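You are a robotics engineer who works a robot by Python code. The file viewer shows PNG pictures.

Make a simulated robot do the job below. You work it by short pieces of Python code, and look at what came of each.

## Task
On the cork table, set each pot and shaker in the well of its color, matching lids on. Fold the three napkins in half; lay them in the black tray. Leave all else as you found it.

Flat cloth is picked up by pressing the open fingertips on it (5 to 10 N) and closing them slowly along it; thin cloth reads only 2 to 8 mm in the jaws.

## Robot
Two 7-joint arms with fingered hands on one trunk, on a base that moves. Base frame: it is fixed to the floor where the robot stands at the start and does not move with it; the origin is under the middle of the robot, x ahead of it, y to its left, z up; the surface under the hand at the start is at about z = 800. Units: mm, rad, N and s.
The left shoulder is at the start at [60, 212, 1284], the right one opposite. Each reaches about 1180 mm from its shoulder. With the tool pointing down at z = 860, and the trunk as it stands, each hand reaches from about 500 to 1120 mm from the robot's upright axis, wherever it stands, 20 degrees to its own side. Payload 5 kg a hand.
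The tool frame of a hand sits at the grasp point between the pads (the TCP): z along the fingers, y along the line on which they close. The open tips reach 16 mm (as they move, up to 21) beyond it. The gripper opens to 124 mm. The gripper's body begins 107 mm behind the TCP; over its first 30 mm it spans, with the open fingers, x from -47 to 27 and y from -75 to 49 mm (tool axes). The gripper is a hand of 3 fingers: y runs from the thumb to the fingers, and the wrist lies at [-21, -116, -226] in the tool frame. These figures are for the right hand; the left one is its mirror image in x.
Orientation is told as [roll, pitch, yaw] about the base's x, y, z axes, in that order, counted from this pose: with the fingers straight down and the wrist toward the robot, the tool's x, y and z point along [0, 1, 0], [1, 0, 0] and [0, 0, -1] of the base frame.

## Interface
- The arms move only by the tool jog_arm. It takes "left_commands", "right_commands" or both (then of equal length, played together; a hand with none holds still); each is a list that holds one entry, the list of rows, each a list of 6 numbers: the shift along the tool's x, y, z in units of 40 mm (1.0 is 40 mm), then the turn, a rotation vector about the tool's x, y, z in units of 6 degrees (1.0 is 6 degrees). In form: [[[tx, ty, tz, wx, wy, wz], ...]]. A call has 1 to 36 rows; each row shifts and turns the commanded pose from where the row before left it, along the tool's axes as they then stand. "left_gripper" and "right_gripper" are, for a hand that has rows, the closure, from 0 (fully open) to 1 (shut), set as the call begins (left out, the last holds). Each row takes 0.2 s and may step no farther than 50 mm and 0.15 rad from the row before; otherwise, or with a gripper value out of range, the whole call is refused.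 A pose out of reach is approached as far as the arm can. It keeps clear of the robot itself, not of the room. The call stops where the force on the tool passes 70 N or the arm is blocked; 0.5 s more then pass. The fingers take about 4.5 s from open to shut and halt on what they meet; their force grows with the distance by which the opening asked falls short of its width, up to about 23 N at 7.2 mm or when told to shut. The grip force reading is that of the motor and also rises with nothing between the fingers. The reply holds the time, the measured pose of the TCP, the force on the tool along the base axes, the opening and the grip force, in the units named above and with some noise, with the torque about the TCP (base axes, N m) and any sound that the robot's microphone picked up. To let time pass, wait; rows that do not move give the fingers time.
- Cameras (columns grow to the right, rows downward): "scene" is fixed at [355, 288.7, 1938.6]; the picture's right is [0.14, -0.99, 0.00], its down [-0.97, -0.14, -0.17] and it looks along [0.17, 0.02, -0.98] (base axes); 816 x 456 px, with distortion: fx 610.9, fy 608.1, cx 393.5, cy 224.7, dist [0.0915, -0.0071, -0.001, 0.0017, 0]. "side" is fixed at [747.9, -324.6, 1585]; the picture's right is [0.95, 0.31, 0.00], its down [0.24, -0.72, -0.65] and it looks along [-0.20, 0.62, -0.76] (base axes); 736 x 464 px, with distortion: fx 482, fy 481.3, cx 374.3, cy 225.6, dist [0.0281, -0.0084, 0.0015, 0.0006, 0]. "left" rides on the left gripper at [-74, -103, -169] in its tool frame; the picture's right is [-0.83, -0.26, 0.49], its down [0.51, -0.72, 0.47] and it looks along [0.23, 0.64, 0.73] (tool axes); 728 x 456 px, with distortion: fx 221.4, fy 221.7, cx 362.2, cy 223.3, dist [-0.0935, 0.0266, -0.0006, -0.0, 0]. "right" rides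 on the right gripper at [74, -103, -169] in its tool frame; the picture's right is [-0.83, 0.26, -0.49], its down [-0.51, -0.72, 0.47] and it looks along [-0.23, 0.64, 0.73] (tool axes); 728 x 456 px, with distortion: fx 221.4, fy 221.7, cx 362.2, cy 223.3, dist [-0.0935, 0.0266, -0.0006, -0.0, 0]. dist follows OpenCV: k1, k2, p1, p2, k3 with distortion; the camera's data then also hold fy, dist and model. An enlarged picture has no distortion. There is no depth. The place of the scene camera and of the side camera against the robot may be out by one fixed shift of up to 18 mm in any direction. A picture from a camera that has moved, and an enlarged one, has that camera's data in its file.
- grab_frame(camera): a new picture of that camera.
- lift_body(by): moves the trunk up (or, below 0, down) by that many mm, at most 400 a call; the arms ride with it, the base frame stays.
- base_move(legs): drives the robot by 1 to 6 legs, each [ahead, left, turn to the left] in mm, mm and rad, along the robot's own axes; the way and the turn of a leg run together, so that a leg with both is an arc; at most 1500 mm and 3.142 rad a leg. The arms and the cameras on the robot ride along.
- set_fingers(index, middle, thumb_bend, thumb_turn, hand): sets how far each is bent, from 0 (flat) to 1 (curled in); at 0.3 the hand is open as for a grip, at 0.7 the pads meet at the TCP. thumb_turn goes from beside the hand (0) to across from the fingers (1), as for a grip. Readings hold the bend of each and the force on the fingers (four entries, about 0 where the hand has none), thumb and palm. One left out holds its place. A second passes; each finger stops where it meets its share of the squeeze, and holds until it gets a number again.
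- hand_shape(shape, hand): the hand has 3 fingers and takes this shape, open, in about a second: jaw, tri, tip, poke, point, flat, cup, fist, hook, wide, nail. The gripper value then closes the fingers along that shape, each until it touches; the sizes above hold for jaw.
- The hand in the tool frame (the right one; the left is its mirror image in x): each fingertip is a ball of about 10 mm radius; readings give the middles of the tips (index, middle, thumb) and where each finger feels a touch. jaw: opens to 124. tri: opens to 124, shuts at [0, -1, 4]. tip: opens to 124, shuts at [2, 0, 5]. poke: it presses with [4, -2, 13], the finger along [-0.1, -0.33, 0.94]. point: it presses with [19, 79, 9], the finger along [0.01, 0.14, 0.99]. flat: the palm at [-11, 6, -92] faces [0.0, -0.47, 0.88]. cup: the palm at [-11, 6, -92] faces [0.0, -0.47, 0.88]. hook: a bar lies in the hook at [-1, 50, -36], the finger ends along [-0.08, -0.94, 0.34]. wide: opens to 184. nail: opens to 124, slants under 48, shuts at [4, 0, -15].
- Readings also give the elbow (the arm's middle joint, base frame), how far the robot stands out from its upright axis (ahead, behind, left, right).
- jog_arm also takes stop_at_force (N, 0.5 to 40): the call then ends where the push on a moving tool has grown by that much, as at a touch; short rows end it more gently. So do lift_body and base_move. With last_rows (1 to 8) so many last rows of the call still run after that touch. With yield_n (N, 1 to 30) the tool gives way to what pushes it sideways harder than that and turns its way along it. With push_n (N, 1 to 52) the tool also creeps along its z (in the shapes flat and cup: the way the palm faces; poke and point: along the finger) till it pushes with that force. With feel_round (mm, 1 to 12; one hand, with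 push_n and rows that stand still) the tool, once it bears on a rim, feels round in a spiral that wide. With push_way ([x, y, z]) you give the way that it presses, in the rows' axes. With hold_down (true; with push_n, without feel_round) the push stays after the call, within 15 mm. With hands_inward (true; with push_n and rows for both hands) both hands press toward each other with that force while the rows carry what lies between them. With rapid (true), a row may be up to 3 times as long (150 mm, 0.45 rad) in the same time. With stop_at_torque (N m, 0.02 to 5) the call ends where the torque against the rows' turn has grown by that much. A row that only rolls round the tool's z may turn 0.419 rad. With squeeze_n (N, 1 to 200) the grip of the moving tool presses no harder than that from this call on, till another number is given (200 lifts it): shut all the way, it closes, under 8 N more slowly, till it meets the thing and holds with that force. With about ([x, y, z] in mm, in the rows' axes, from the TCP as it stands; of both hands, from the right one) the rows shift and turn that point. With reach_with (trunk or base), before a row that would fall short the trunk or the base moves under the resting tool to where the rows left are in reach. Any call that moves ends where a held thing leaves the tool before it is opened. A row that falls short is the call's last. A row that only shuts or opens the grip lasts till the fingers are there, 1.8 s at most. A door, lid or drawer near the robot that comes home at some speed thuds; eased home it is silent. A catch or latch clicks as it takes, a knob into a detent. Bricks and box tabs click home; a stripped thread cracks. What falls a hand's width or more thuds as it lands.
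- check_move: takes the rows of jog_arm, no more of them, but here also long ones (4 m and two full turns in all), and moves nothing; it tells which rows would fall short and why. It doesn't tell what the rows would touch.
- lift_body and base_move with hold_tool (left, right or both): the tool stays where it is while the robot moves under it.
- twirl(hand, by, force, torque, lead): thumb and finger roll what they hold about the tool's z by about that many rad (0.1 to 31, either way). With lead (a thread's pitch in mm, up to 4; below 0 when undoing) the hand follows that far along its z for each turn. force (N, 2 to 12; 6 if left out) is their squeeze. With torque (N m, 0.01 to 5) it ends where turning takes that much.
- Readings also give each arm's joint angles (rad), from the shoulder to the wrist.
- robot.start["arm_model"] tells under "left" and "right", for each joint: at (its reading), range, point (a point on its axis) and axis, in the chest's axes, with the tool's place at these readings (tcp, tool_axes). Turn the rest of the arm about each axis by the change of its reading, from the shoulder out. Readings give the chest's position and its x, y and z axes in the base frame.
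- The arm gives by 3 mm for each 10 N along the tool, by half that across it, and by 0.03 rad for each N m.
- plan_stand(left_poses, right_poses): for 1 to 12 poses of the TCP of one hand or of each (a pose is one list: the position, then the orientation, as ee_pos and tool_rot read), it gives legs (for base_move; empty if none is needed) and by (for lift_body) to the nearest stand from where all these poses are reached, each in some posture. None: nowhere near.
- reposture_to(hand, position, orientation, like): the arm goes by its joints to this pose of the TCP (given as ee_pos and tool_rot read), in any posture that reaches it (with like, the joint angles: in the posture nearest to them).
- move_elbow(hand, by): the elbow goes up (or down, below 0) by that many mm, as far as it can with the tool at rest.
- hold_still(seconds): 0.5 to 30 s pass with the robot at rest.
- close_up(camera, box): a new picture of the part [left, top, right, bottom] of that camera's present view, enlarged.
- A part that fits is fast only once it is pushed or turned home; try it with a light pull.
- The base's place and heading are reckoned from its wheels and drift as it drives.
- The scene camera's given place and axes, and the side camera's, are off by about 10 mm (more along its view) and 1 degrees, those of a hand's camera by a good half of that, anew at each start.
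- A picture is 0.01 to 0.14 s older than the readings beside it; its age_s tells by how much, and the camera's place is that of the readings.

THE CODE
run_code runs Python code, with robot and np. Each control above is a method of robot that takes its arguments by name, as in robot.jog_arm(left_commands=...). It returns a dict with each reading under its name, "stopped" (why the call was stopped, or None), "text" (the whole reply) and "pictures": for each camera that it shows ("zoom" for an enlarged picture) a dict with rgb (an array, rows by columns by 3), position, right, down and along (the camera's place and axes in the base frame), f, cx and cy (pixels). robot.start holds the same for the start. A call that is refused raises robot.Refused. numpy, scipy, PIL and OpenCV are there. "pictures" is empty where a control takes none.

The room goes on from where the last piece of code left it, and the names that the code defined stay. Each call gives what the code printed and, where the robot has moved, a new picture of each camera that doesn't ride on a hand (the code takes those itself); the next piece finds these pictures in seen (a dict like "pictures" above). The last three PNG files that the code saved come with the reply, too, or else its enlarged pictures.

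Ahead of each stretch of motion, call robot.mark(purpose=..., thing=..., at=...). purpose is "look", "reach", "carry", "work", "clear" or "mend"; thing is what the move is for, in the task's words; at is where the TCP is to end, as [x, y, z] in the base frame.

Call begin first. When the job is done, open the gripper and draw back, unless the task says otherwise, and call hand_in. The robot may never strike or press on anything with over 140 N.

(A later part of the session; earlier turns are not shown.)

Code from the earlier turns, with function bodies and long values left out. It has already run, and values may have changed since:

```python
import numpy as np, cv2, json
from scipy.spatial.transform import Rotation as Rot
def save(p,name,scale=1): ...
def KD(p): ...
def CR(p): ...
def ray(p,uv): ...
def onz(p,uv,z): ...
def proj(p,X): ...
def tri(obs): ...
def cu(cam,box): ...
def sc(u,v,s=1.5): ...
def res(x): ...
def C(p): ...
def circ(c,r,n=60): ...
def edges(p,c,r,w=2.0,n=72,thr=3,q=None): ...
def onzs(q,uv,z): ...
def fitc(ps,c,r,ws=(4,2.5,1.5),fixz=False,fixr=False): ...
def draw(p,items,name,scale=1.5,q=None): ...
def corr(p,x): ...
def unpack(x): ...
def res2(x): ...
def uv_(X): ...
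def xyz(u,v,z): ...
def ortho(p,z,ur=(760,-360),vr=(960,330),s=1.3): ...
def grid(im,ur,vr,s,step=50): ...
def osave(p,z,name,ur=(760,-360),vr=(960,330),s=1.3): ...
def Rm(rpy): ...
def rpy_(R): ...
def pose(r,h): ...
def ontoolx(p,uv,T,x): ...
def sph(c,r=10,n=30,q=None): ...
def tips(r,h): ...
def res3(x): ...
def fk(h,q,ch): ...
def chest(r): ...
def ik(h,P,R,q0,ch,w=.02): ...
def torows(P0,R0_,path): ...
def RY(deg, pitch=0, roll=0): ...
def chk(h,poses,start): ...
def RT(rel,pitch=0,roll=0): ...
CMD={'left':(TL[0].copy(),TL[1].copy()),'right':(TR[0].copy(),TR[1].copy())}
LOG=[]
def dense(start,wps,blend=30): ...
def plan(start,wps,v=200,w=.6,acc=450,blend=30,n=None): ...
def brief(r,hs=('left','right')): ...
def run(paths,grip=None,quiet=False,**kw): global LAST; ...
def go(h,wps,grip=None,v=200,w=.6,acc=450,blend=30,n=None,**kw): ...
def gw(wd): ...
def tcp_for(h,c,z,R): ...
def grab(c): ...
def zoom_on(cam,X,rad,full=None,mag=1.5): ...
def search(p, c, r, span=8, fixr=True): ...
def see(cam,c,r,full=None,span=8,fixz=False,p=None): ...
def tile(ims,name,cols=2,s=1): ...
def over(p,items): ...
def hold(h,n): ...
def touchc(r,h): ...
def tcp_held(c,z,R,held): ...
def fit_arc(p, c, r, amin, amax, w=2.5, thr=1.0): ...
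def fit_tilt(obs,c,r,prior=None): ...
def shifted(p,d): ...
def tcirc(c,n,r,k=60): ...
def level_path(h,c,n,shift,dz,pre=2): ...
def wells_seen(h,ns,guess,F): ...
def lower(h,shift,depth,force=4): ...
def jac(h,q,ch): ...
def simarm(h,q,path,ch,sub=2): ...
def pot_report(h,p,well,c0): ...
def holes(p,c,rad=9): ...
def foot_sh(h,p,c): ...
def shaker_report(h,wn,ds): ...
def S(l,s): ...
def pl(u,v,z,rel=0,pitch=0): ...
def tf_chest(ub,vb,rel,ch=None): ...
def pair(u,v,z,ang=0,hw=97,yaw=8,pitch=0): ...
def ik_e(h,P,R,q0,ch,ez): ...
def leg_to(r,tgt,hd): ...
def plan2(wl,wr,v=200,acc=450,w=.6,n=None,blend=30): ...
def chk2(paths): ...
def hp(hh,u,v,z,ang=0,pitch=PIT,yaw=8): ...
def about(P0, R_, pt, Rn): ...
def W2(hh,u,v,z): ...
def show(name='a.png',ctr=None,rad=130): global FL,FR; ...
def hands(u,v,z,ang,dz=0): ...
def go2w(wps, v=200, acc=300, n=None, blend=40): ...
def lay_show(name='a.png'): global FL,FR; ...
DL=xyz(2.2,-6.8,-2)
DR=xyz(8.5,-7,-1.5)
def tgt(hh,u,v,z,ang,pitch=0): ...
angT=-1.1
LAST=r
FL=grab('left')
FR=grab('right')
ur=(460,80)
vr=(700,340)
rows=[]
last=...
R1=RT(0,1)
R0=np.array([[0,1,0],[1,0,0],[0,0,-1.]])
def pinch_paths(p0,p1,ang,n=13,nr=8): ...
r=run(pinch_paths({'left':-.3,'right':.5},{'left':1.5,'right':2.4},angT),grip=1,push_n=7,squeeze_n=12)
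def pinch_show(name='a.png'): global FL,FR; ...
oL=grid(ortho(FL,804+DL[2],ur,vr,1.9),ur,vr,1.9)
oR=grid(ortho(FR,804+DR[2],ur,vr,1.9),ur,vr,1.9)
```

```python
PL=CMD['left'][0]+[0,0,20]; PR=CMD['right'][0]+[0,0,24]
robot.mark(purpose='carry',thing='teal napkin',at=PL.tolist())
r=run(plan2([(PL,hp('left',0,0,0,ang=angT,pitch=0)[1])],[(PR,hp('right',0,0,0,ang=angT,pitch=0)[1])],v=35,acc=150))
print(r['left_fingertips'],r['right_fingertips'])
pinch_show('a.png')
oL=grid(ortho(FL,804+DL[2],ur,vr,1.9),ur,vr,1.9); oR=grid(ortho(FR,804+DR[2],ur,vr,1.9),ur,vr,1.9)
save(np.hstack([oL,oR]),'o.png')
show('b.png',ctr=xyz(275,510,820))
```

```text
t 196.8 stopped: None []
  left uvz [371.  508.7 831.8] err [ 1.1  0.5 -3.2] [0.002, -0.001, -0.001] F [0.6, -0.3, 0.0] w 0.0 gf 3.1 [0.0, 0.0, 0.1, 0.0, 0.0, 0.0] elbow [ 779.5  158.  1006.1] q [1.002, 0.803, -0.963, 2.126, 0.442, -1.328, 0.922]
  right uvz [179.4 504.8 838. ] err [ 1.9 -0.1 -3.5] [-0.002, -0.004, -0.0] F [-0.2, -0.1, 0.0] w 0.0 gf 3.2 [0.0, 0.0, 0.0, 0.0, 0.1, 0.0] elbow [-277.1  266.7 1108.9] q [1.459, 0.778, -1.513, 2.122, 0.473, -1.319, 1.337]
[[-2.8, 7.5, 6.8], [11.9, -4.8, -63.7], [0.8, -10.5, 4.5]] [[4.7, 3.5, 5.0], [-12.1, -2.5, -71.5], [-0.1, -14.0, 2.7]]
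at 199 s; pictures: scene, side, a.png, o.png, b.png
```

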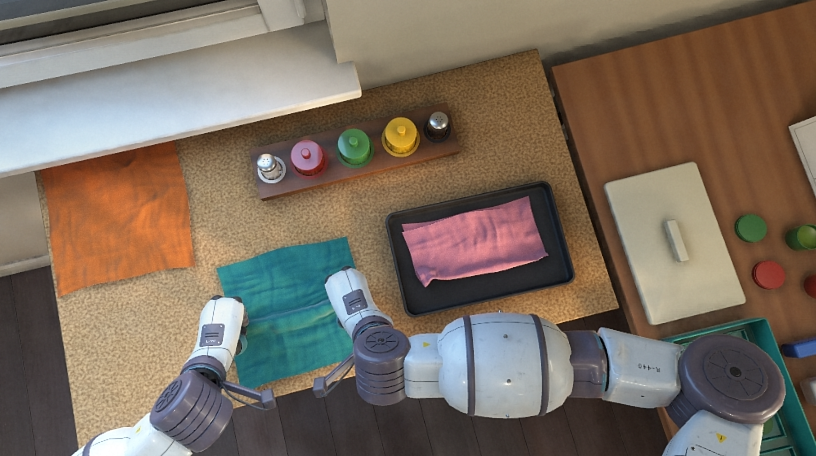

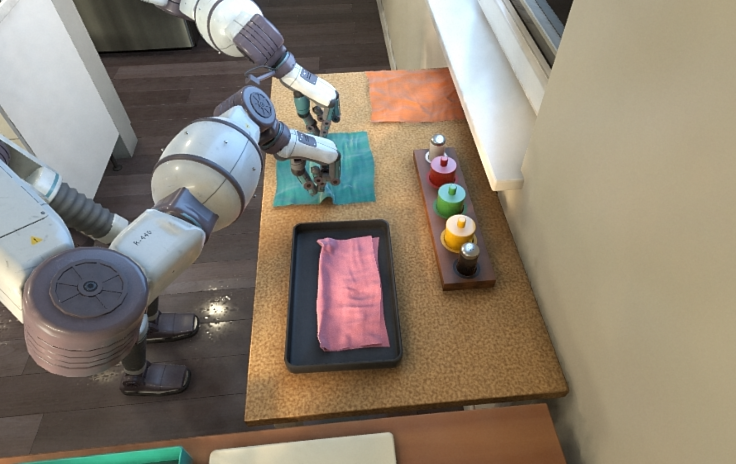

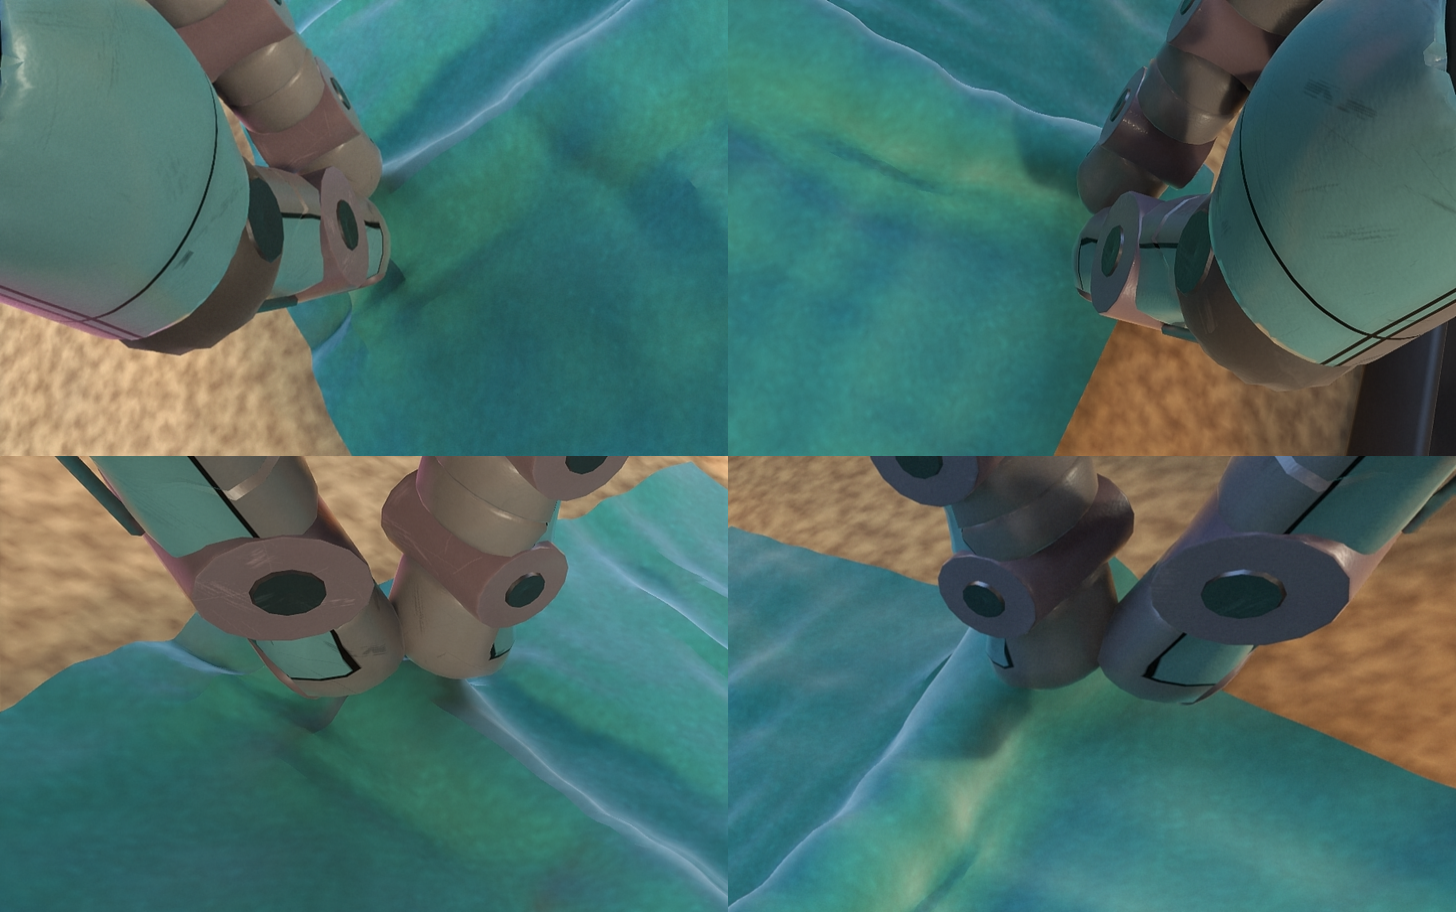

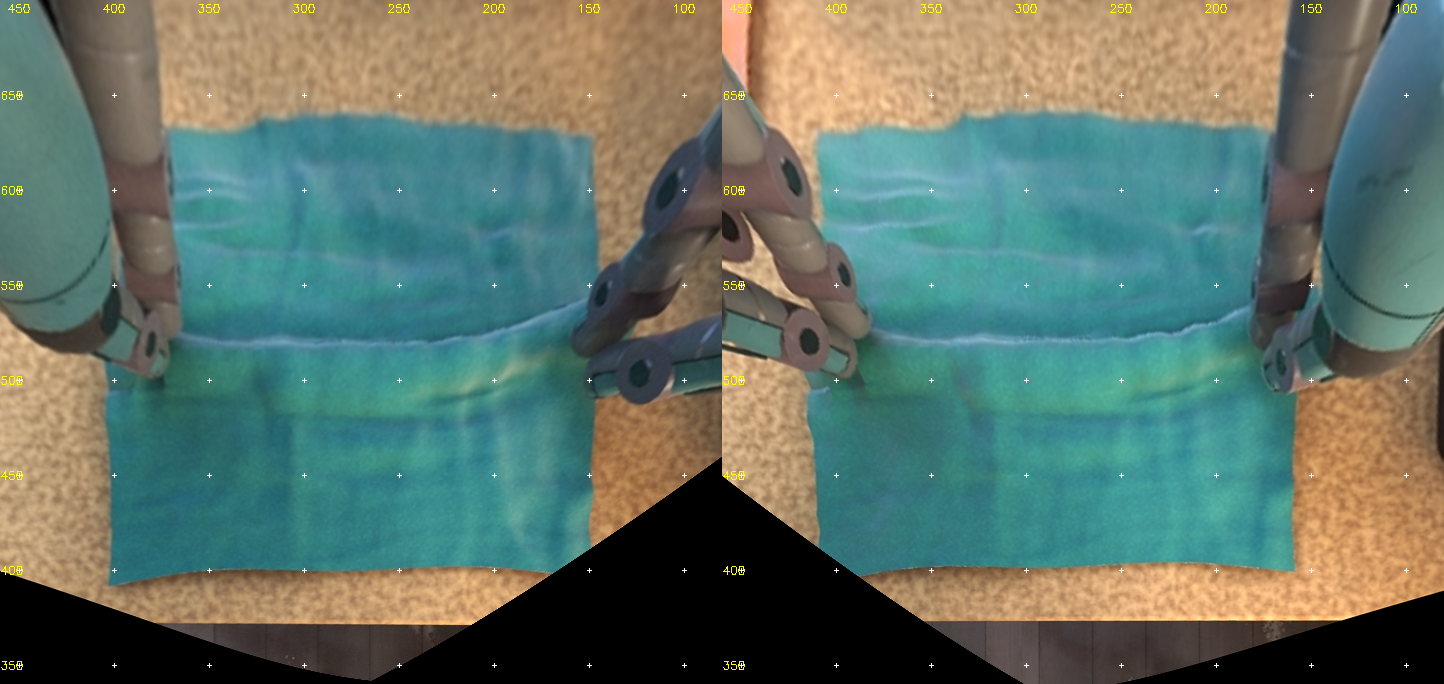

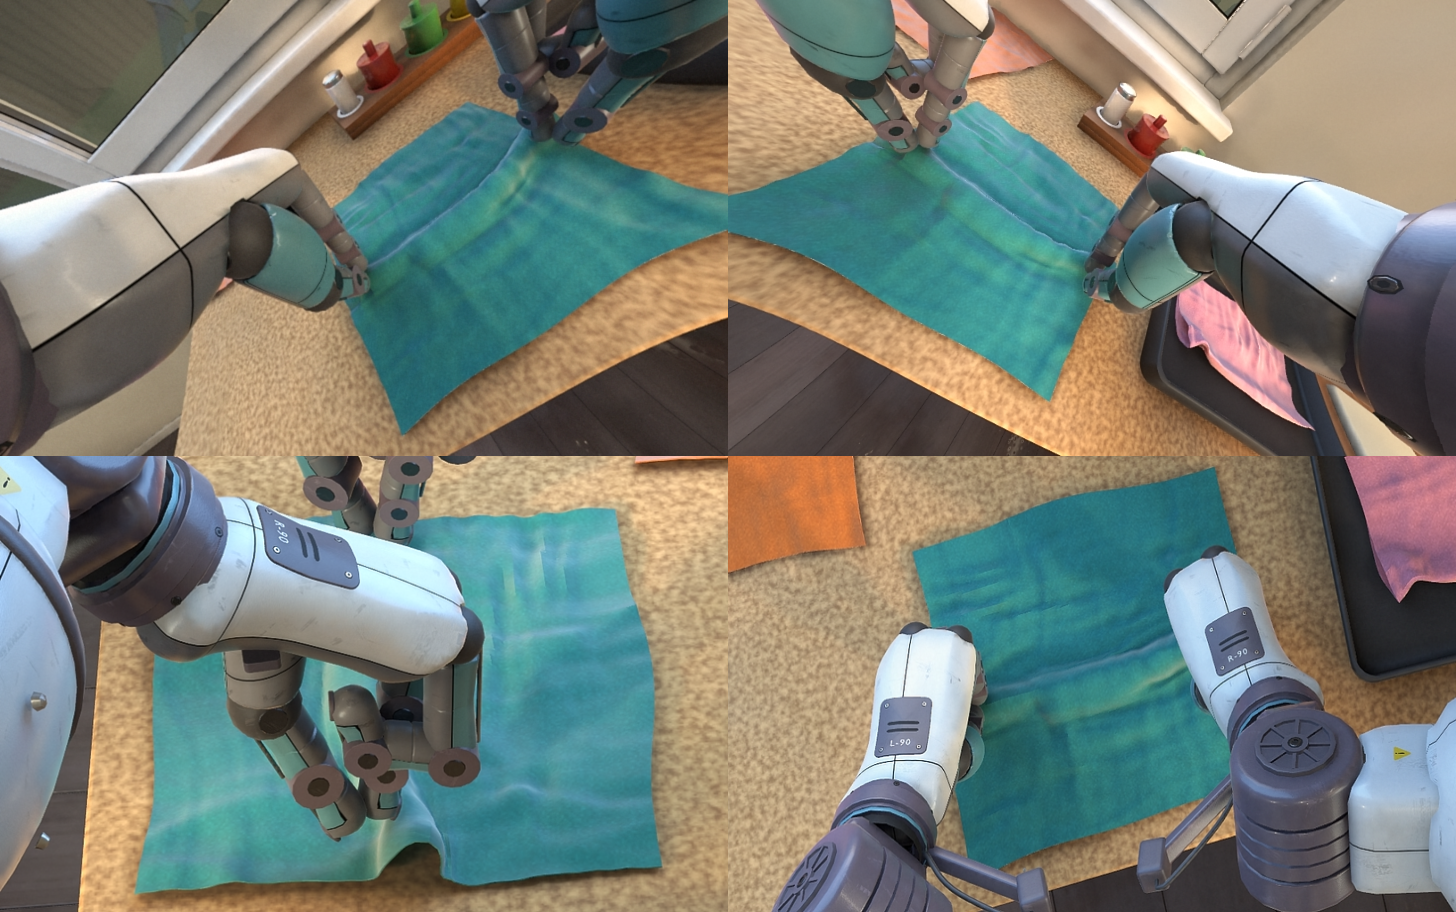

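```python
for q in LOG:
    if q['t']>140:
        print(q['t'],q['stopped'])
        for h in ('left','right'):
            print('   ',h,q[h+'_shape'],uv_(q[h+'_ee_pos']),'F',q[h+'_wrist_force'],'w',q[h+'_grip_width'],'gf',q[h+'_gripper_force'],q[h+'_finger forces'],q[h+'_fingertips'],q[h+'_bend'])
zs=zoom_on('side',xyz(160,515,810),40); save(zs,'a.png',1.5)
zl=zoom_on('left',xyz(215,515,812),60); zr=zoom_on('right',xyz(345,512,812),60)
tile([zl['rgb'],zr['rgb']],'b.png')
```

```text
141.2 None
    left jaw [646.8 518.4 904.9] F [-0.2, 0.1, 0.1] w 41.0 gf 0.2 [0.0, 0.0, 0.1, 0.0, 0.0, 0.1] [[-9.0, 31.7, 5.0], [15.8, 32.2, 4.5], [0.2, -32.8, 4.1]] [0.56, 0.56, 0.57, 1.0]
    right tip [138.  619.5 934.1] F [-0.3, 0.4, 0.0] w 29.6 gf 0.1 [0.0, 0.0, 0.0, 0.0, 0.0, 0.0] [[1.7, 24.1, 5.2], [-12.1, -4.3, -56.5], [-0.3, -26.3, 3.6]] [0.6, 0.93, 0.6, 1.0]
145.7 None
    left jaw [650.4 511.4 870. ] F [0.1, -0.1, 0.3] w 41.0 gf 0.1 [0.1, 0.0, 0.0, 0.0, 0.0, 0.0] [[-9.0, 31.7, 5.0], [15.8, 32.2, 4.5], [0.2, -32.8, 4.1]] [0.56, 0.56, 0.57, 1.0]
    right jaw [456.6 507.4 869.2] F [-0.3, 0.0, -0.1] w 44.8 gf 0.2 [0.1, 0.0, 0.1, 0.0, 0.0, 0.0] [[8.1, 30.8, 5.7], [-16.4, 32.5, 3.7], [0.2, -32.6, 4.2]] [0.56, 0.56, 0.56, 1.0]
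147.0 None
    left jaw [650.2 511.5 821.9] F [0.1, 0.5, 0.0] w 41.0 gf 0.0 [0.1, 0.1, 0.0, 0.0, 0.0, 0.0] [[-9.0, 31.7, 5.0], [15.8, 32.2, 4.5], [0.2, -32.8, 4.1]] [0.56, 0.56, 0.57, 1.0]
    right jaw [460.1 503.8 823.7] F [-0.2, -0.1, 0.0] w 44.8 gf 0.1 [0.1, 0.0, 0.0, 0.0, 0.0, 0.1] [[8.1, 30.8, 5.7], [-16.4, 32.5, 3.7], [0.2, -32.6, 4.2]] [0.56, 0.56, 0.56, 1.0]
148.5 None
    left jaw [649.4 510.8 812.6] F [0.0, 0.4, 5.9] w 45.6 gf 0.1 [0.0, 0.0, 0.0, 0.1, 4.6, 0.0] [[-9.0, 31.7, 5.0], [15.8, 32.2, 4.5], [-0.1, -33.1, 3.4]] [0.56, 0.56, 0.54, 1.0]
    right jaw [460.1 503.7 817.1] F [-0.9, -0.7, 6.2] w 45.2 gf 0.1 [0.0, 0.0, 0.1, 0.0, 5.9, 0.0] [[8.1, 30.8, 5.7], [-16.4, 32.5, 3.7], [-0.2, -32.9, 2.7]] [0.56, 0.56, 0.55, 1.0]
150.2 None
    left jaw [649.  512.8 813.4] F [0.3, -0.8, 7.2] w 43.3 gf 0.1 [1.2, 0.0, 0.1, 0.0, 0.1, 0.0] [[-7.7, 30.2, 5.4], [15.8, 32.2, 4.5], [0.1, -32.4, 3.4]] [0.56, 0.56, 0.56, 1.0]
    right jaw [459.9 505.3 817.8] F [-0.7, -2.3, 8.3] w 44.5 gf 0.0 [3.9, 0.1, 0.0, 0.1, 0.0, 0.1] [[8.9, 30.2, 4.6], [-16.4, 32.5, 3.7], [-0.2, -32.9, 2.7]] [0.57, 0.56, 0.55, 1.0]
151.7 None
    left jaw [649.8 511.5 812.4] F [1.0, 0.0, 8.0] w 44.1 gf 0.1 [2.3, 0.1, 0.1, 0.1, 3.8, 0.0] [[-8.1, 31.6, 4.8], [15.8, 32.2, 4.5], [0.1, -32.4, 3.4]] [0.55, 0.56, 0.56, 1.0]
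    right jaw [460.4 503.8 817.2] F [-0.2, -0.7, 8.6] w 43.7 gf 0.0 [0.0, 0.0, 0.0, 0.1, 6.9, 0.0] [[8.2, 34.2, 5.2], [-16.4, 32.5, 3.7], [-0.3, -31.8, 3.8]] [0.54, 0.56, 0.57, 1.0]
154.6 None
    left jaw [648.7 512.5 812.9] F [2.7, -2.3, 7.3] w 0.0 gf 20.2 [1.3, 0.0, 0.0, 0.0, 5.3, 0.1] [[-3.0, 7.1, 5.7], [15.6, 0.0, 4.0], [2.0, -10.0, 4.3]] [0.67, 0.72, 0.7, 1.0]
    right jaw [460.6 505.3 817.4] F [0.6, 2.2, 4.9] w 0.0 gf 20.2 [0.1, 0.1, 0.1, 0.0, 0.0, 0.0] [[7.3, 10.3, 5.6], [-15.1, -0.1, 3.4], [1.6, -1.7, 1.8]] [0.69, 0.72, 0.7, 1.0]
156.5 None
    left jaw [650.2 512.3 853.2] F [0.1, 0.1, -0.1] w 0.0 gf 20.1 [0.1, 0.1, 0.0, 0.0, 0.1, 0.0] [[-3.0, 7.1, 5.7], [15.6, 0.0, 4.0], [1.7, -9.6, 4.3]] [0.67, 0.72, 0.7, 1.0]
    right jaw [460.1 504.9 854.9] F [-0.3, -0.3, -0.1] w 0.0 gf 2.9 [0.0, 0.0, 0.0, 0.0, 0.1, 0.1] [[8.8, 10.7, 5.2], [-16.0, 3.7, 3.9], [0.5, -3.5, 1.8]] [0.69, 0.71, 0.7, 1.0]
163.3 None
    left jaw [650.  512.  852.4] F [0.3, -0.1, -0.1] w 0.0 gf 20.2 [0.1, 0.0, 0.0, 0.0, 0.1, 0.0] [[-3.0, 7.1, 5.7], [15.6, 0.0, 4.0], [1.7, -9.6, 4.3]] [0.67, 0.72, 0.7, 1.0]
    right tip [461.5 505.9 820.4] F [-0.3, 0.0, -0.2] w 31.2 gf 0.2 [0.1, 0.0, 0.0, 0.0, 0.0, 0.0] [[1.5, 25.6, 4.7], [-13.3, -3.4, -56.6], [-0.1, -28.0, 3.8]] [0.59, 0.93, 0.6, 1.0]
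166.4 None
    left jaw [650.1 512.1 852.6] F [0.1, -0.1, 0.0] w 0.0 gf 19.8 [0.0, 0.0, 0.0, 0.0, 0.1, 0.0] [[-3.0, 7.1, 5.7], [15.6, 0.0, 4.0], [1.7, -9.6, 4.3]] [0.67, 0.72, 0.7, 1.0]
    right tip [461.4 506.  820.7] F [-0.3, 0.2, 0.4] w 0.0 gf 12.7 [0.0, 0.0, 0.1, 0.0, 0.0, 0.0] [[2.8, 8.7, 6.5], [-12.3, -4.0, -71.2], [-0.1, -9.3, 4.6]] [0.66, 1.0, 0.7, 1.0]
169.5 None
    left jaw [650.  512.1 944.7] F [0.3, -0.2, -0.1] w 0.0 gf 20.0 [0.0, 0.0, 0.0, 0.1, 0.0, 0.0] [[-3.0, 7.1, 5.7], [15.6, 0.0, 4.0], [1.7, -9.6, 4.3]] [0.67, 0.72, 0.7, 1.0]
    right tip [461.2 506.  948.2] F [-0.5, -0.1, -0.1] w 0.0 gf 12.1 [0.0, 0.1, 0.1, 0.0, 0.1, 0.0] [[2.8, 8.7, 6.5], [-11.8, -2.5, -71.2], [-0.1, -9.3, 4.6]] [0.66, 1.0, 0.7, 1.0]
174.9 None
    left jaw [ 13.3 616.9 968. ] F [0.0, -0.6, 0.2] w 0.0 gf 20.2 [0.0, 0.0, 0.1, 0.1, 0.0, 0.0] [[-3.0, 7.1, 5.7], [15.6, 0.0, 4.0], [1.7, -9.6, 4.3]] [0.67, 0.72, 0.7, 1.0]
    right tip [-175.9  606.8  969.7] F [-0.5, -0.2, -0.1] w 0.0 gf 11.8 [0.0, 0.0, 0.0, 0.0, 0.1, 0.1] [[2.8, 8.7, 6.5], [-11.8, -2.5, -71.2], [-0.1, -9.3, 4.6]] [0.66, 1.0, 0.7, 1.0]
178.2 None
    left jaw [  9.  599.4 914.9] F [0.3, -0.1, 0.0] w 0.0 gf 19.7 [0.0, 0.0, 0.0, 0.0, 0.0, 0.1] [[-3.0, 7.1, 5.7], [15.6, 0.0, 4.0], [1.7, -9.6, 4.3]] [0.67, 0.72, 0.7, 1.0]
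    right tip [-178.7  594.3  906.7] F [-0.5, 0.4, -0.3] w 0.0 gf 12.0 [0.0, 0.0, 0.1, 0.1, 0.0, 0.0] [[2.8, 8.7, 6.5], [-11.8, -2.5, -71.2], [-0.1, -9.3, 4.6]] [0.66, 1.0, 0.7, 1.0]
181.2 None
    left jaw [  9.3 519.9 835.8] F [0.5, 0.0, 0.2] w 0.0 gf 20.2 [0.1, 0.0, 0.1, 0.0, 0.1, 0.0] [[-3.0, 7.1, 5.7], [15.6, 0.0, 4.0], [1.7, -9.6, 4.3]] [0.67, 0.72, 0.7, 1.0]
    right tip [-178.9  514.6  833.9] F [-0.5, 0.0, 0.0] w 0.0 gf 11.8 [0.0, 0.0, 0.0, 0.1, 0.1, 0.0] [[2.8, 8.7, 6.5], [-11.8, -2.5, -71.2], [-0.1, -9.3, 4.6]] [0.66, 1.0, 0.7, 1.0]
184.6 None
    left jaw [  8.8 519.2 884.9] F [0.4, -0.2, -0.1] w 26.2 gf 0.0 [0.0, 0.1, 0.0, 0.1, 0.0, 0.0] [[-8.1, 23.9, 4.7], [16.3, 23.0, 5.2], [0.0, -25.8, 4.8]] [0.61, 0.61, 0.61, 1.0]
    right tip [-178.9  514.5  883.2] F [-0.4, -0.1, 0.0] w 27.7 gf 0.0 [0.0, 0.0, 0.0, 0.0, 0.0, 0.0] [[1.8, 23.8, 5.1], [-12.5, -4.7, -57.0], [-0.1, -24.9, 3.7]] [0.6, 0.93, 0.61, 1.0]
189.0 None
    left tip [371.8 509.5 865.3] F [0.5, -0.2, 0.1] w 47.1 gf 0.1 [0.0, 0.1, 0.0, 0.0, 0.0, 0.0] [[-1.4, 33.6, 5.0], [12.7, -4.2, -56.0], [-0.3, -34.1, 2.7]] [0.54, 0.93, 0.54, 1.0]
    right tip [183.4 505.4 867.7] F [-0.4, 0.0, 0.0] w 43.3 gf 0.0 [0.0, 0.1, 0.0, 0.0, 0.1, 0.1] [[0.1, 32.5, 4.3], [-12.5, -4.7, -57.0], [-0.1, -33.4, 4.2]] [0.54, 0.93, 0.57, 1.0]
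190.3 None
    left tip [371.4 508.7 821.7] F [0.5, -0.4, 0.1] w 47.1 gf 0.1 [0.0, 0.1, 0.1, 0.1, 0.0, 0.1] [[-1.4, 33.6, 5.0], [12.7, -4.2, -56.0], [-0.3, -34.1, 2.7]] [0.54, 0.93, 0.54, 1.0]
    right tip [179.8 505.5 823. ] F [-0.5, -0.1, 0.0] w 43.3 gf 0.1 [0.0, 0.0, 0.0, 0.0, 0.1, 0.0] [[0.1, 32.5, 4.3], [-12.5, -4.7, -57.0], [-0.1, -33.4, 4.2]] [0.54, 0.93, 0.57, 1.0]
192.0 None
    left tip [370.5 509.4 813.5] F [0.2, 0.3, 8.4] w 46.7 gf 0.0 [0.6, 0.0, 0.0, 0.0, 6.1, 0.1] [[-1.4, 33.6, 5.0], [12.7, -4.2, -56.0], [-0.7, -33.8, 4.2]] [0.54, 0.93, 0.55, 1.0]
    right tip [180.2 505.9 816.8] F [-0.3, -1.1, 7.9] w 45.2 gf 0.1 [4.7, 0.1, 0.1, 0.0, 0.4, 0.0] [[0.1, 32.5, 4.3], [-12.5, -4.7, -57.0], [-0.1, -33.4, 4.2]] [0.54, 0.93, 0.55, 1.0]
195.1 None
    left tip [370.9 507.5 815. ] F [-2.4, -1.9, 5.4] w 0.0 gf 12.5 [0.1, 0.0, 0.0, 0.0, 0.1, 0.1] [[-5.2, 2.2, 3.9], [13.5, -5.1, -60.1], [0.2, -11.6, 5.1]] [0.7, 0.95, 0.7, 1.0]
    right tip [180.2 503.1 817.5] F [-3.5, -1.1, 8.9] w 4.2 gf 1.2 [0.1, 0.0, 0.0, 0.0, 4.1, 0.0] [[4.9, 1.3, 3.1], [-11.9, -4.1, -58.4], [0.1, -19.1, 3.6]] [0.71, 0.93, 0.64, 1.0]
196.8 None
    left tip [371.  508.7 831.8] F [0.6, -0.3, 0.0] w 0.0 gf 3.1 [0.0, 0.0, 0.1, 0.0, 0.0, 0.0] [[-2.8, 7.5, 6.8], [11.9, -4.8, -63.7], [0.8, -10.5, 4.5]] [0.67, 0.97, 0.7, 1.0]
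    right tip [179.4 504.8 838. ] F [-0.2, -0.1, 0.0] w 0.0 gf 3.2 [0.0, 0.0, 0.0, 0.0, 0.1, 0.0] [[4.7, 3.5, 5.0], [-12.1, -2.5, -71.5], [-0.1, -14.0, 2.7]] [0.7, 1.0, 0.67, 1.0]
at 199 s; pictures: a.png, b.png
```

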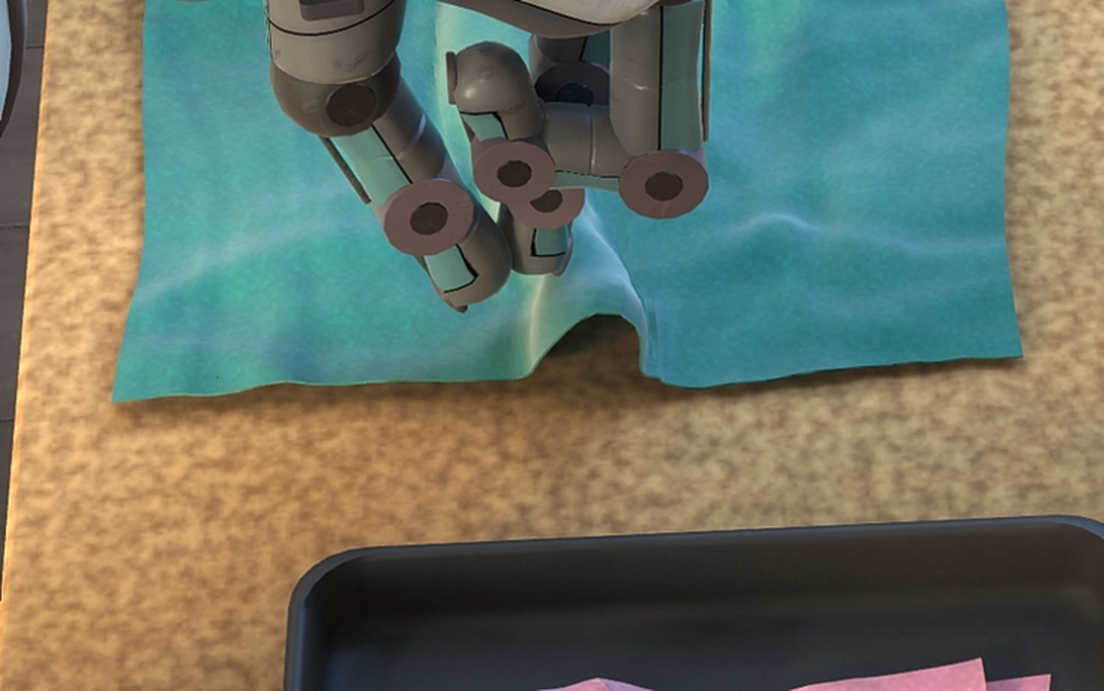

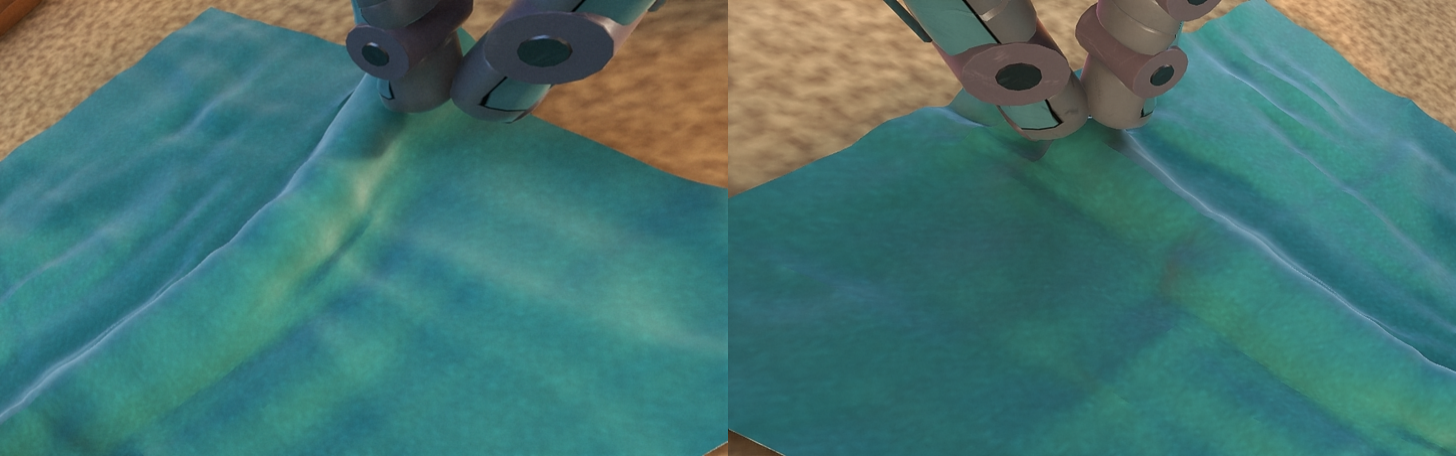

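```python
TL=hp('left',369,512,841,ang=angT,pitch=0); TR=hp('right',181,516,848,ang=angT,pitch=0)
robot.mark(purpose='mend',thing='teal napkin',at=(TL[0]-[0,0,27]).tolist())
pp=plan2([TL],[TR],v=60,acc=200)
paths={h:pp[h]+[pp[h][-1]]*4 for h in pp}
r=run(paths,grip=gw(44))
print(r['left_fingertips'],r['right_fingertips'])
FL=grab('left');FR=grab('right')
cl=xyz(372,510,808); cr=xyz(178,518,812)
Z=[zoom_on('left',cl,35,FL),zoom_on('right',cr,35,FR),zoom_on('right',cl,35,FR),zoom_on('left',cr,35,FL)]
tile([z_['rgb'] for z_ in Z],'a.png')
ur2=(430,120);vr2=(600,430)
save(np.vstack([grid(ortho(FL,812+DL[2],ur2,vr2,3),ur2,vr2,3,step=20),grid(ortho(FR,812+DR[2],ur2,vr2,3),ur2,vr2,3,step=20)]),'o.png')
tile([zoom_on('side',xyz(370,515,810),45)['rgb'],zoom_on('side',xyz(170,520,810),45)['rgb']],'b.png')
```

```text
t 200.7 stopped: None []
  left uvz [369.3 512.8 837.6] err [ 0.6  0.6 -3.4] [0.002, -0.001, -0.001] F [0.3, -0.4, -0.2] w 43.3 gf 0.0 [0.0, 0.0, 0.1, 0.0, 0.0, 0.0] elbow [ 776.9  162.2 1007. ] q [1.012, 0.796, -0.96, 2.122, 0.452, -1.339, 0.916]
  right uvz [180.9 517.8 843.7] err [ 1.7  0.6 -4.3] [-0.002, -0.004, -0.0] F [-0.4, -0.1, -0.2] w 44.8 gf 0.0 [0.0, 0.0, 0.1, 0.0, 0.0, 0.0] elbow [-273.5  271.4 1111.2] q [1.47, 0.768, -1.501, 2.098, 0.496, -1.314, 1.318]
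[[-0.5, 32.7, 6.5], [12.8, -4.4, -56.8], [0.2, -32.8, 3.6]] [[1.5, 31.8, 5.1], [-11.3, -5.3, -56.6], [-0.6, -32.6, 2.7]]
at 201 s; pictures: scene, side, a.png, o.png, b.png
```

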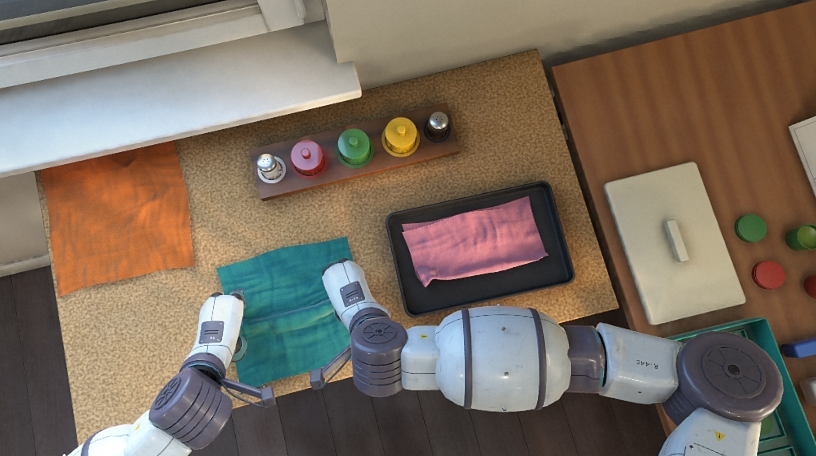

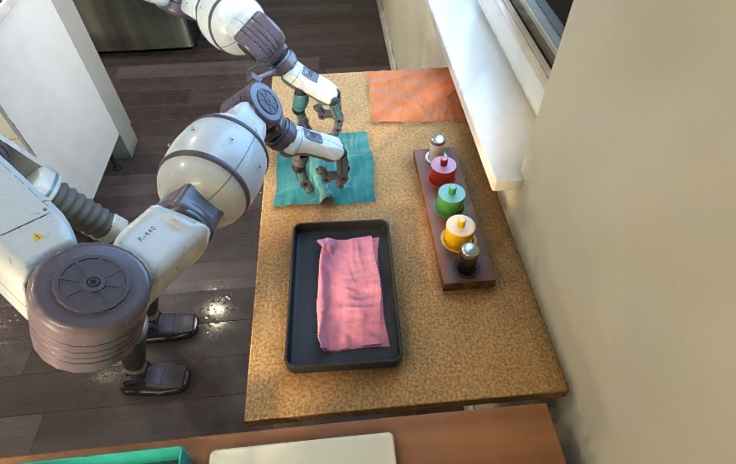

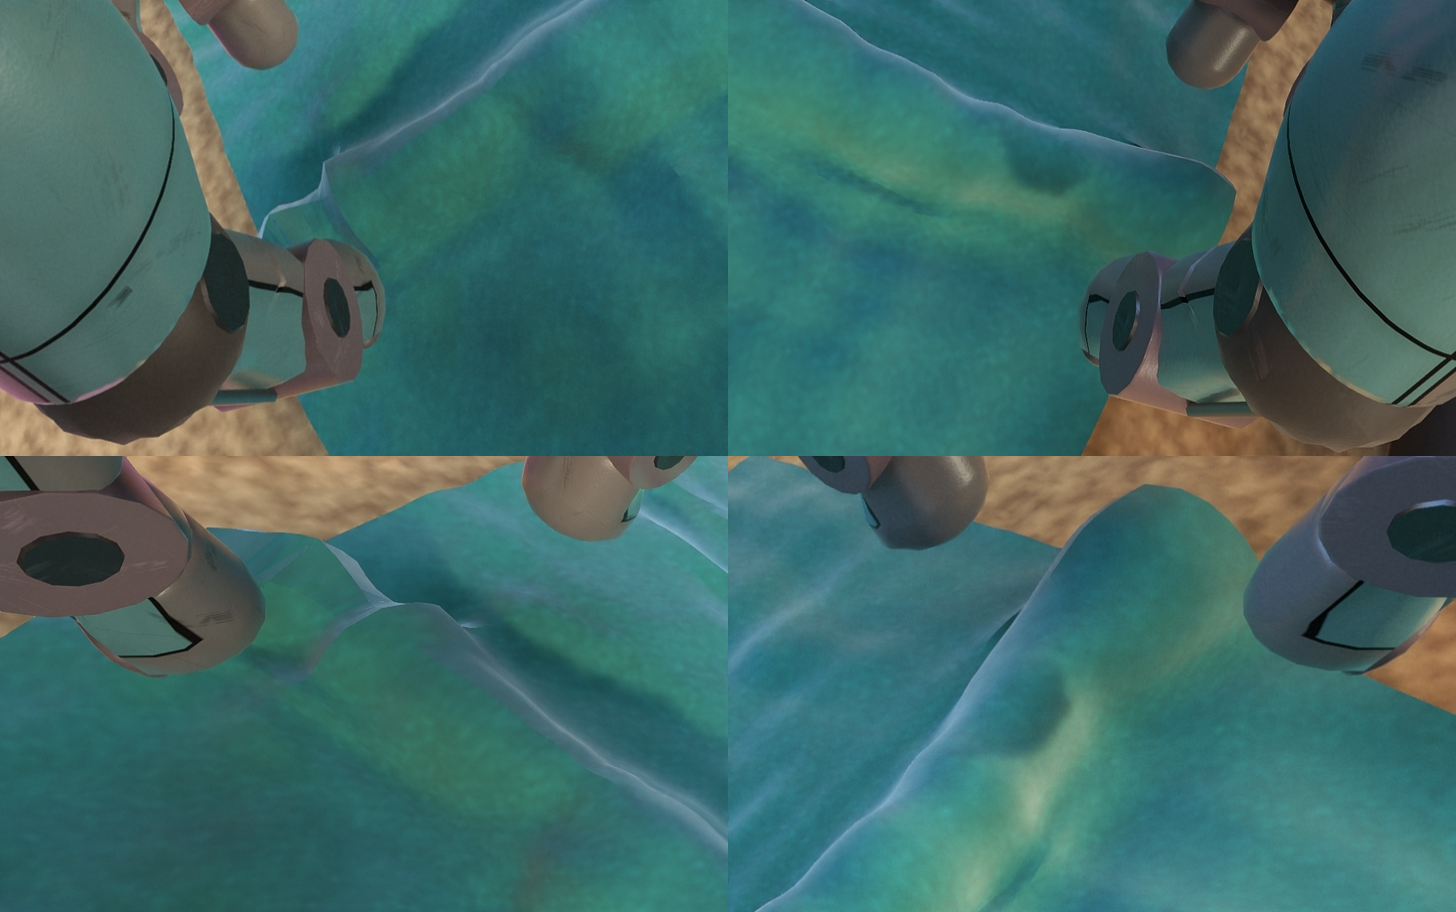

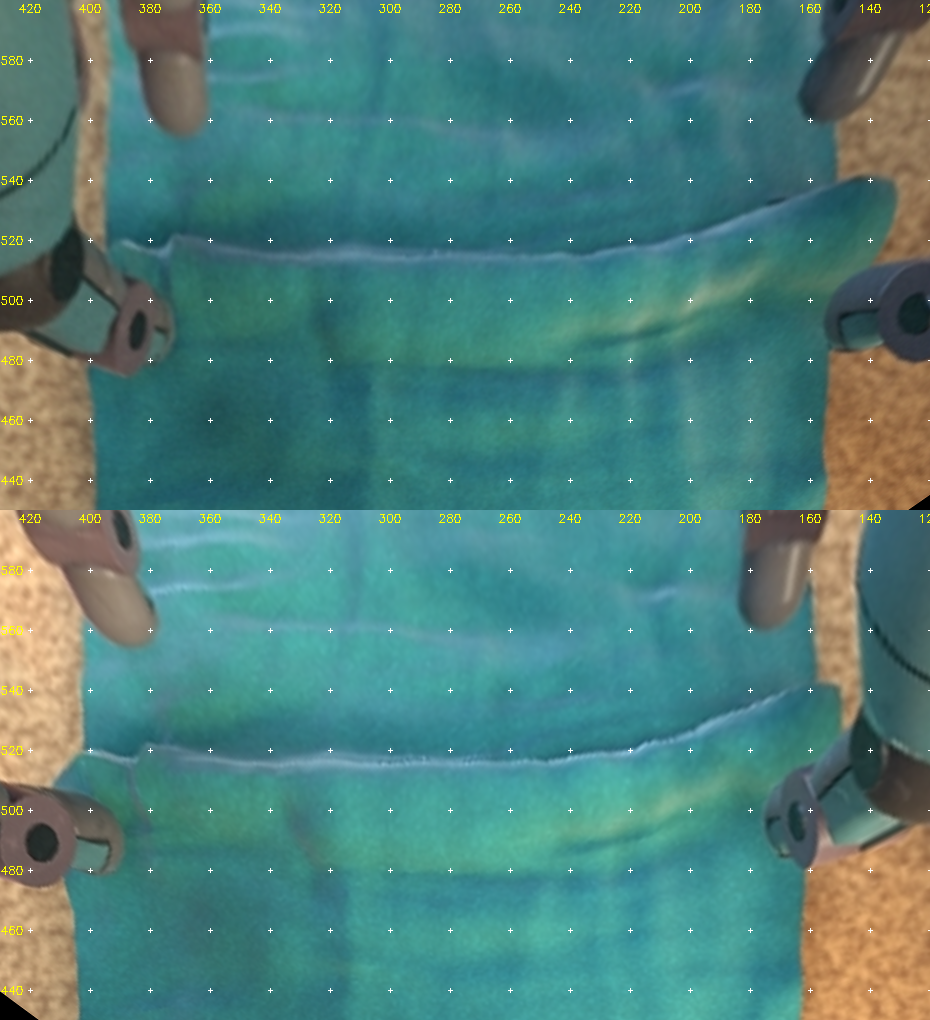

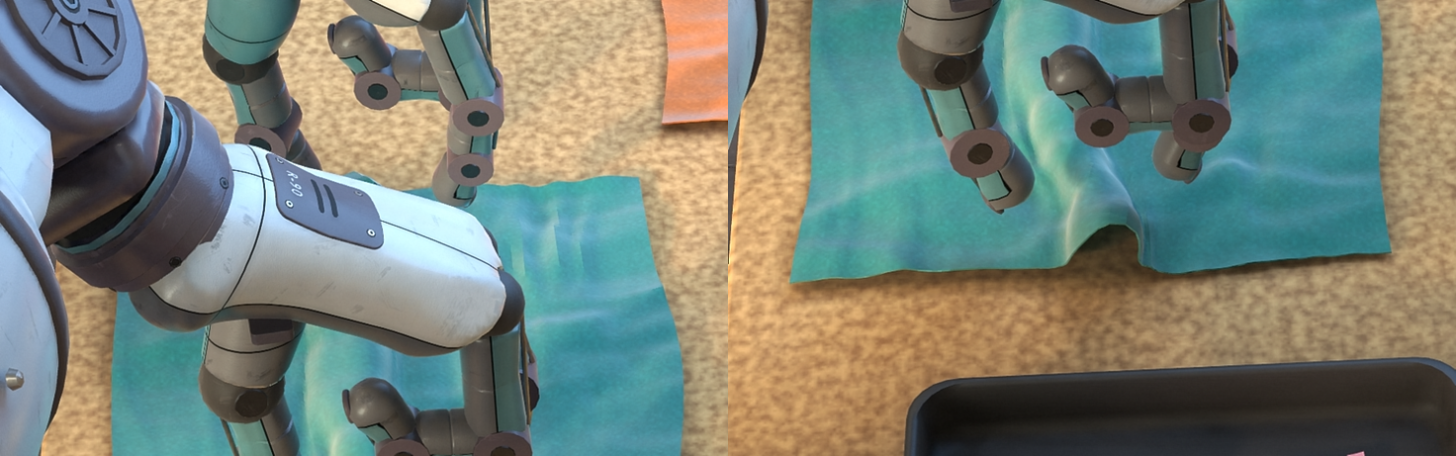

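```python
def resync():
    for h in CMD: CMD[h]=(pose(LAST,h)[0],CMD[h][1])
resync()
TL=hp('left',367,512,818,ang=angT,pitch=-.2); TR=hp('right',180,518,820.5,ang=angT,pitch=.4)
r=run(plan2([TL],[TR],v=60,acc=200))
r=run({h:hold(h,4) for h in CMD},push_n=7)
print([l for l in r['text'].splitlines() if 'touch' in l or 'push' in l])
r=run({h:hold(h,6) for h in CMD},push_n=7,grip=gw(18))
print(r['left_fingertips'],r['right_fingertips'],r['left_torque'],r['right_torque'])
print([l for l in r['text'].splitlines() if 'touch' in l or 'push' in l])
pinch_show('a.png')
oL=grid(ortho(FL,804+DL[2],ur,vr,1.9),ur,vr,1.9); oR=grid(ortho(FR,804+DR[2],ur,vr,1.9),ur,vr,1.9)
save(np.hstack([oL,oR]),'o.png')
```

```text
t 202.0 stopped: None []
  left uvz [367.2 512.2 818. ] err [0.2 0.3 0. ] [0.003, -0.005, -0.001] F [0.6, -0.3, -0.2] w 43.3 gf 0.0 [0.0, 0.0, 0.1, 0.1, 0.0, 0.0] elbow [ 773.5  156.6 1000.1] q [0.99, 0.787, -0.974, 2.1, 0.421, -1.309, 0.92]
  right uvz [179.2 518.2 820.8] err [ 0.5 -0.6  0.3] [-0.006, 0.002, -0.0] F [-0.3, -0.1, 0.3] w 44.8 gf 0.1 [0.1, 0.0, 0.0, 0.0, 0.1, 0.1] elbow [-272.3  268.6 1104. ] q [1.449, 0.764, -1.524, 2.072, 0.461, -1.279, 1.33]
t 203.1 stopped: None []
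  left uvz [367.  512.1 813.5] err [ 0.1  0.1 -4.5] [0.0, -0.0, -0.001] F [0.3, -0.4, 7.8] w 45.2 gf 0.0 [1.1, 0.1, 0.0, 0.0, 5.4, 0.0] elbow [772.5 157.  997.8] q [0.986, 0.784, -0.974, 2.089, 0.422, -1.306, 0.916]
  right uvz [179.7 517.5 816.7] err [-0.3 -0.4 -3.8] [-0.003, 0.001, -0.0] F [0.4, -0.7, 6.6] w 44.8 gf 0.1 [3.4, 0.2, 0.0, 0.0, 1.4, 0.0] elbow [-271.5  266.8 1100.9] q [1.44, 0.763, -1.524, 2.066, 0.45, -1.276, 1.332]
['left_touch: [[-3.5, 33.7, 15.7], -, [-4.6, -38.1, 16.0]]', 'right_touch: [[5.2, 34.9, 17.0], -, [5.0, -38.1, 16.8]]']
t 206.2 stopped: None []
  left uvz [366.1 510.1 814.3] err [-1.5 -1.6  0.8] [0.0, -0.0, -0.002] F [-2.4, -1.7, 7.4] w 17.5 gf 0.0 [7.2, 0.1, 0.0, 0.0, 0.0, 0.0] elbow [772.9 156.2 998.1] q [0.984, 0.784, -0.972, 2.093, 0.422, -1.307, 0.916]
  right uvz [179.9 517.4 816.1] err [-0.2  0.1 -0.6] [0.001, -0.005, -0.002] F [0.4, -0.7, 7.4] w 10.3 gf 1.0 [4.7, 0.0, 0.0, 0.1, 3.2, 0.0] elbow [-271.2  265.7 1099. ] q [1.435, 0.763, -1.522, 2.066, 0.438, -1.272, 1.335]
[[-2.4, 20.6, 6.3], [13.4, -4.1, -56.3], [0.4, -21.7, 4.2]] [[3.4, 9.9, 4.5], [-11.9, -3.7, -59.0], [0.7, -12.6, 2.3]] [0.0, -0.07, -0.03] [0.06, -0.05, -0.03]
['left_touch: [[-6.5, 24.3, 16.9], -, -]', 'right_touch: [[8.0, 12.5, 15.2], -, [4.9, -17.5, 14.5]]']
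at 206 s; pictures: scene, side, a.png, o.png
```

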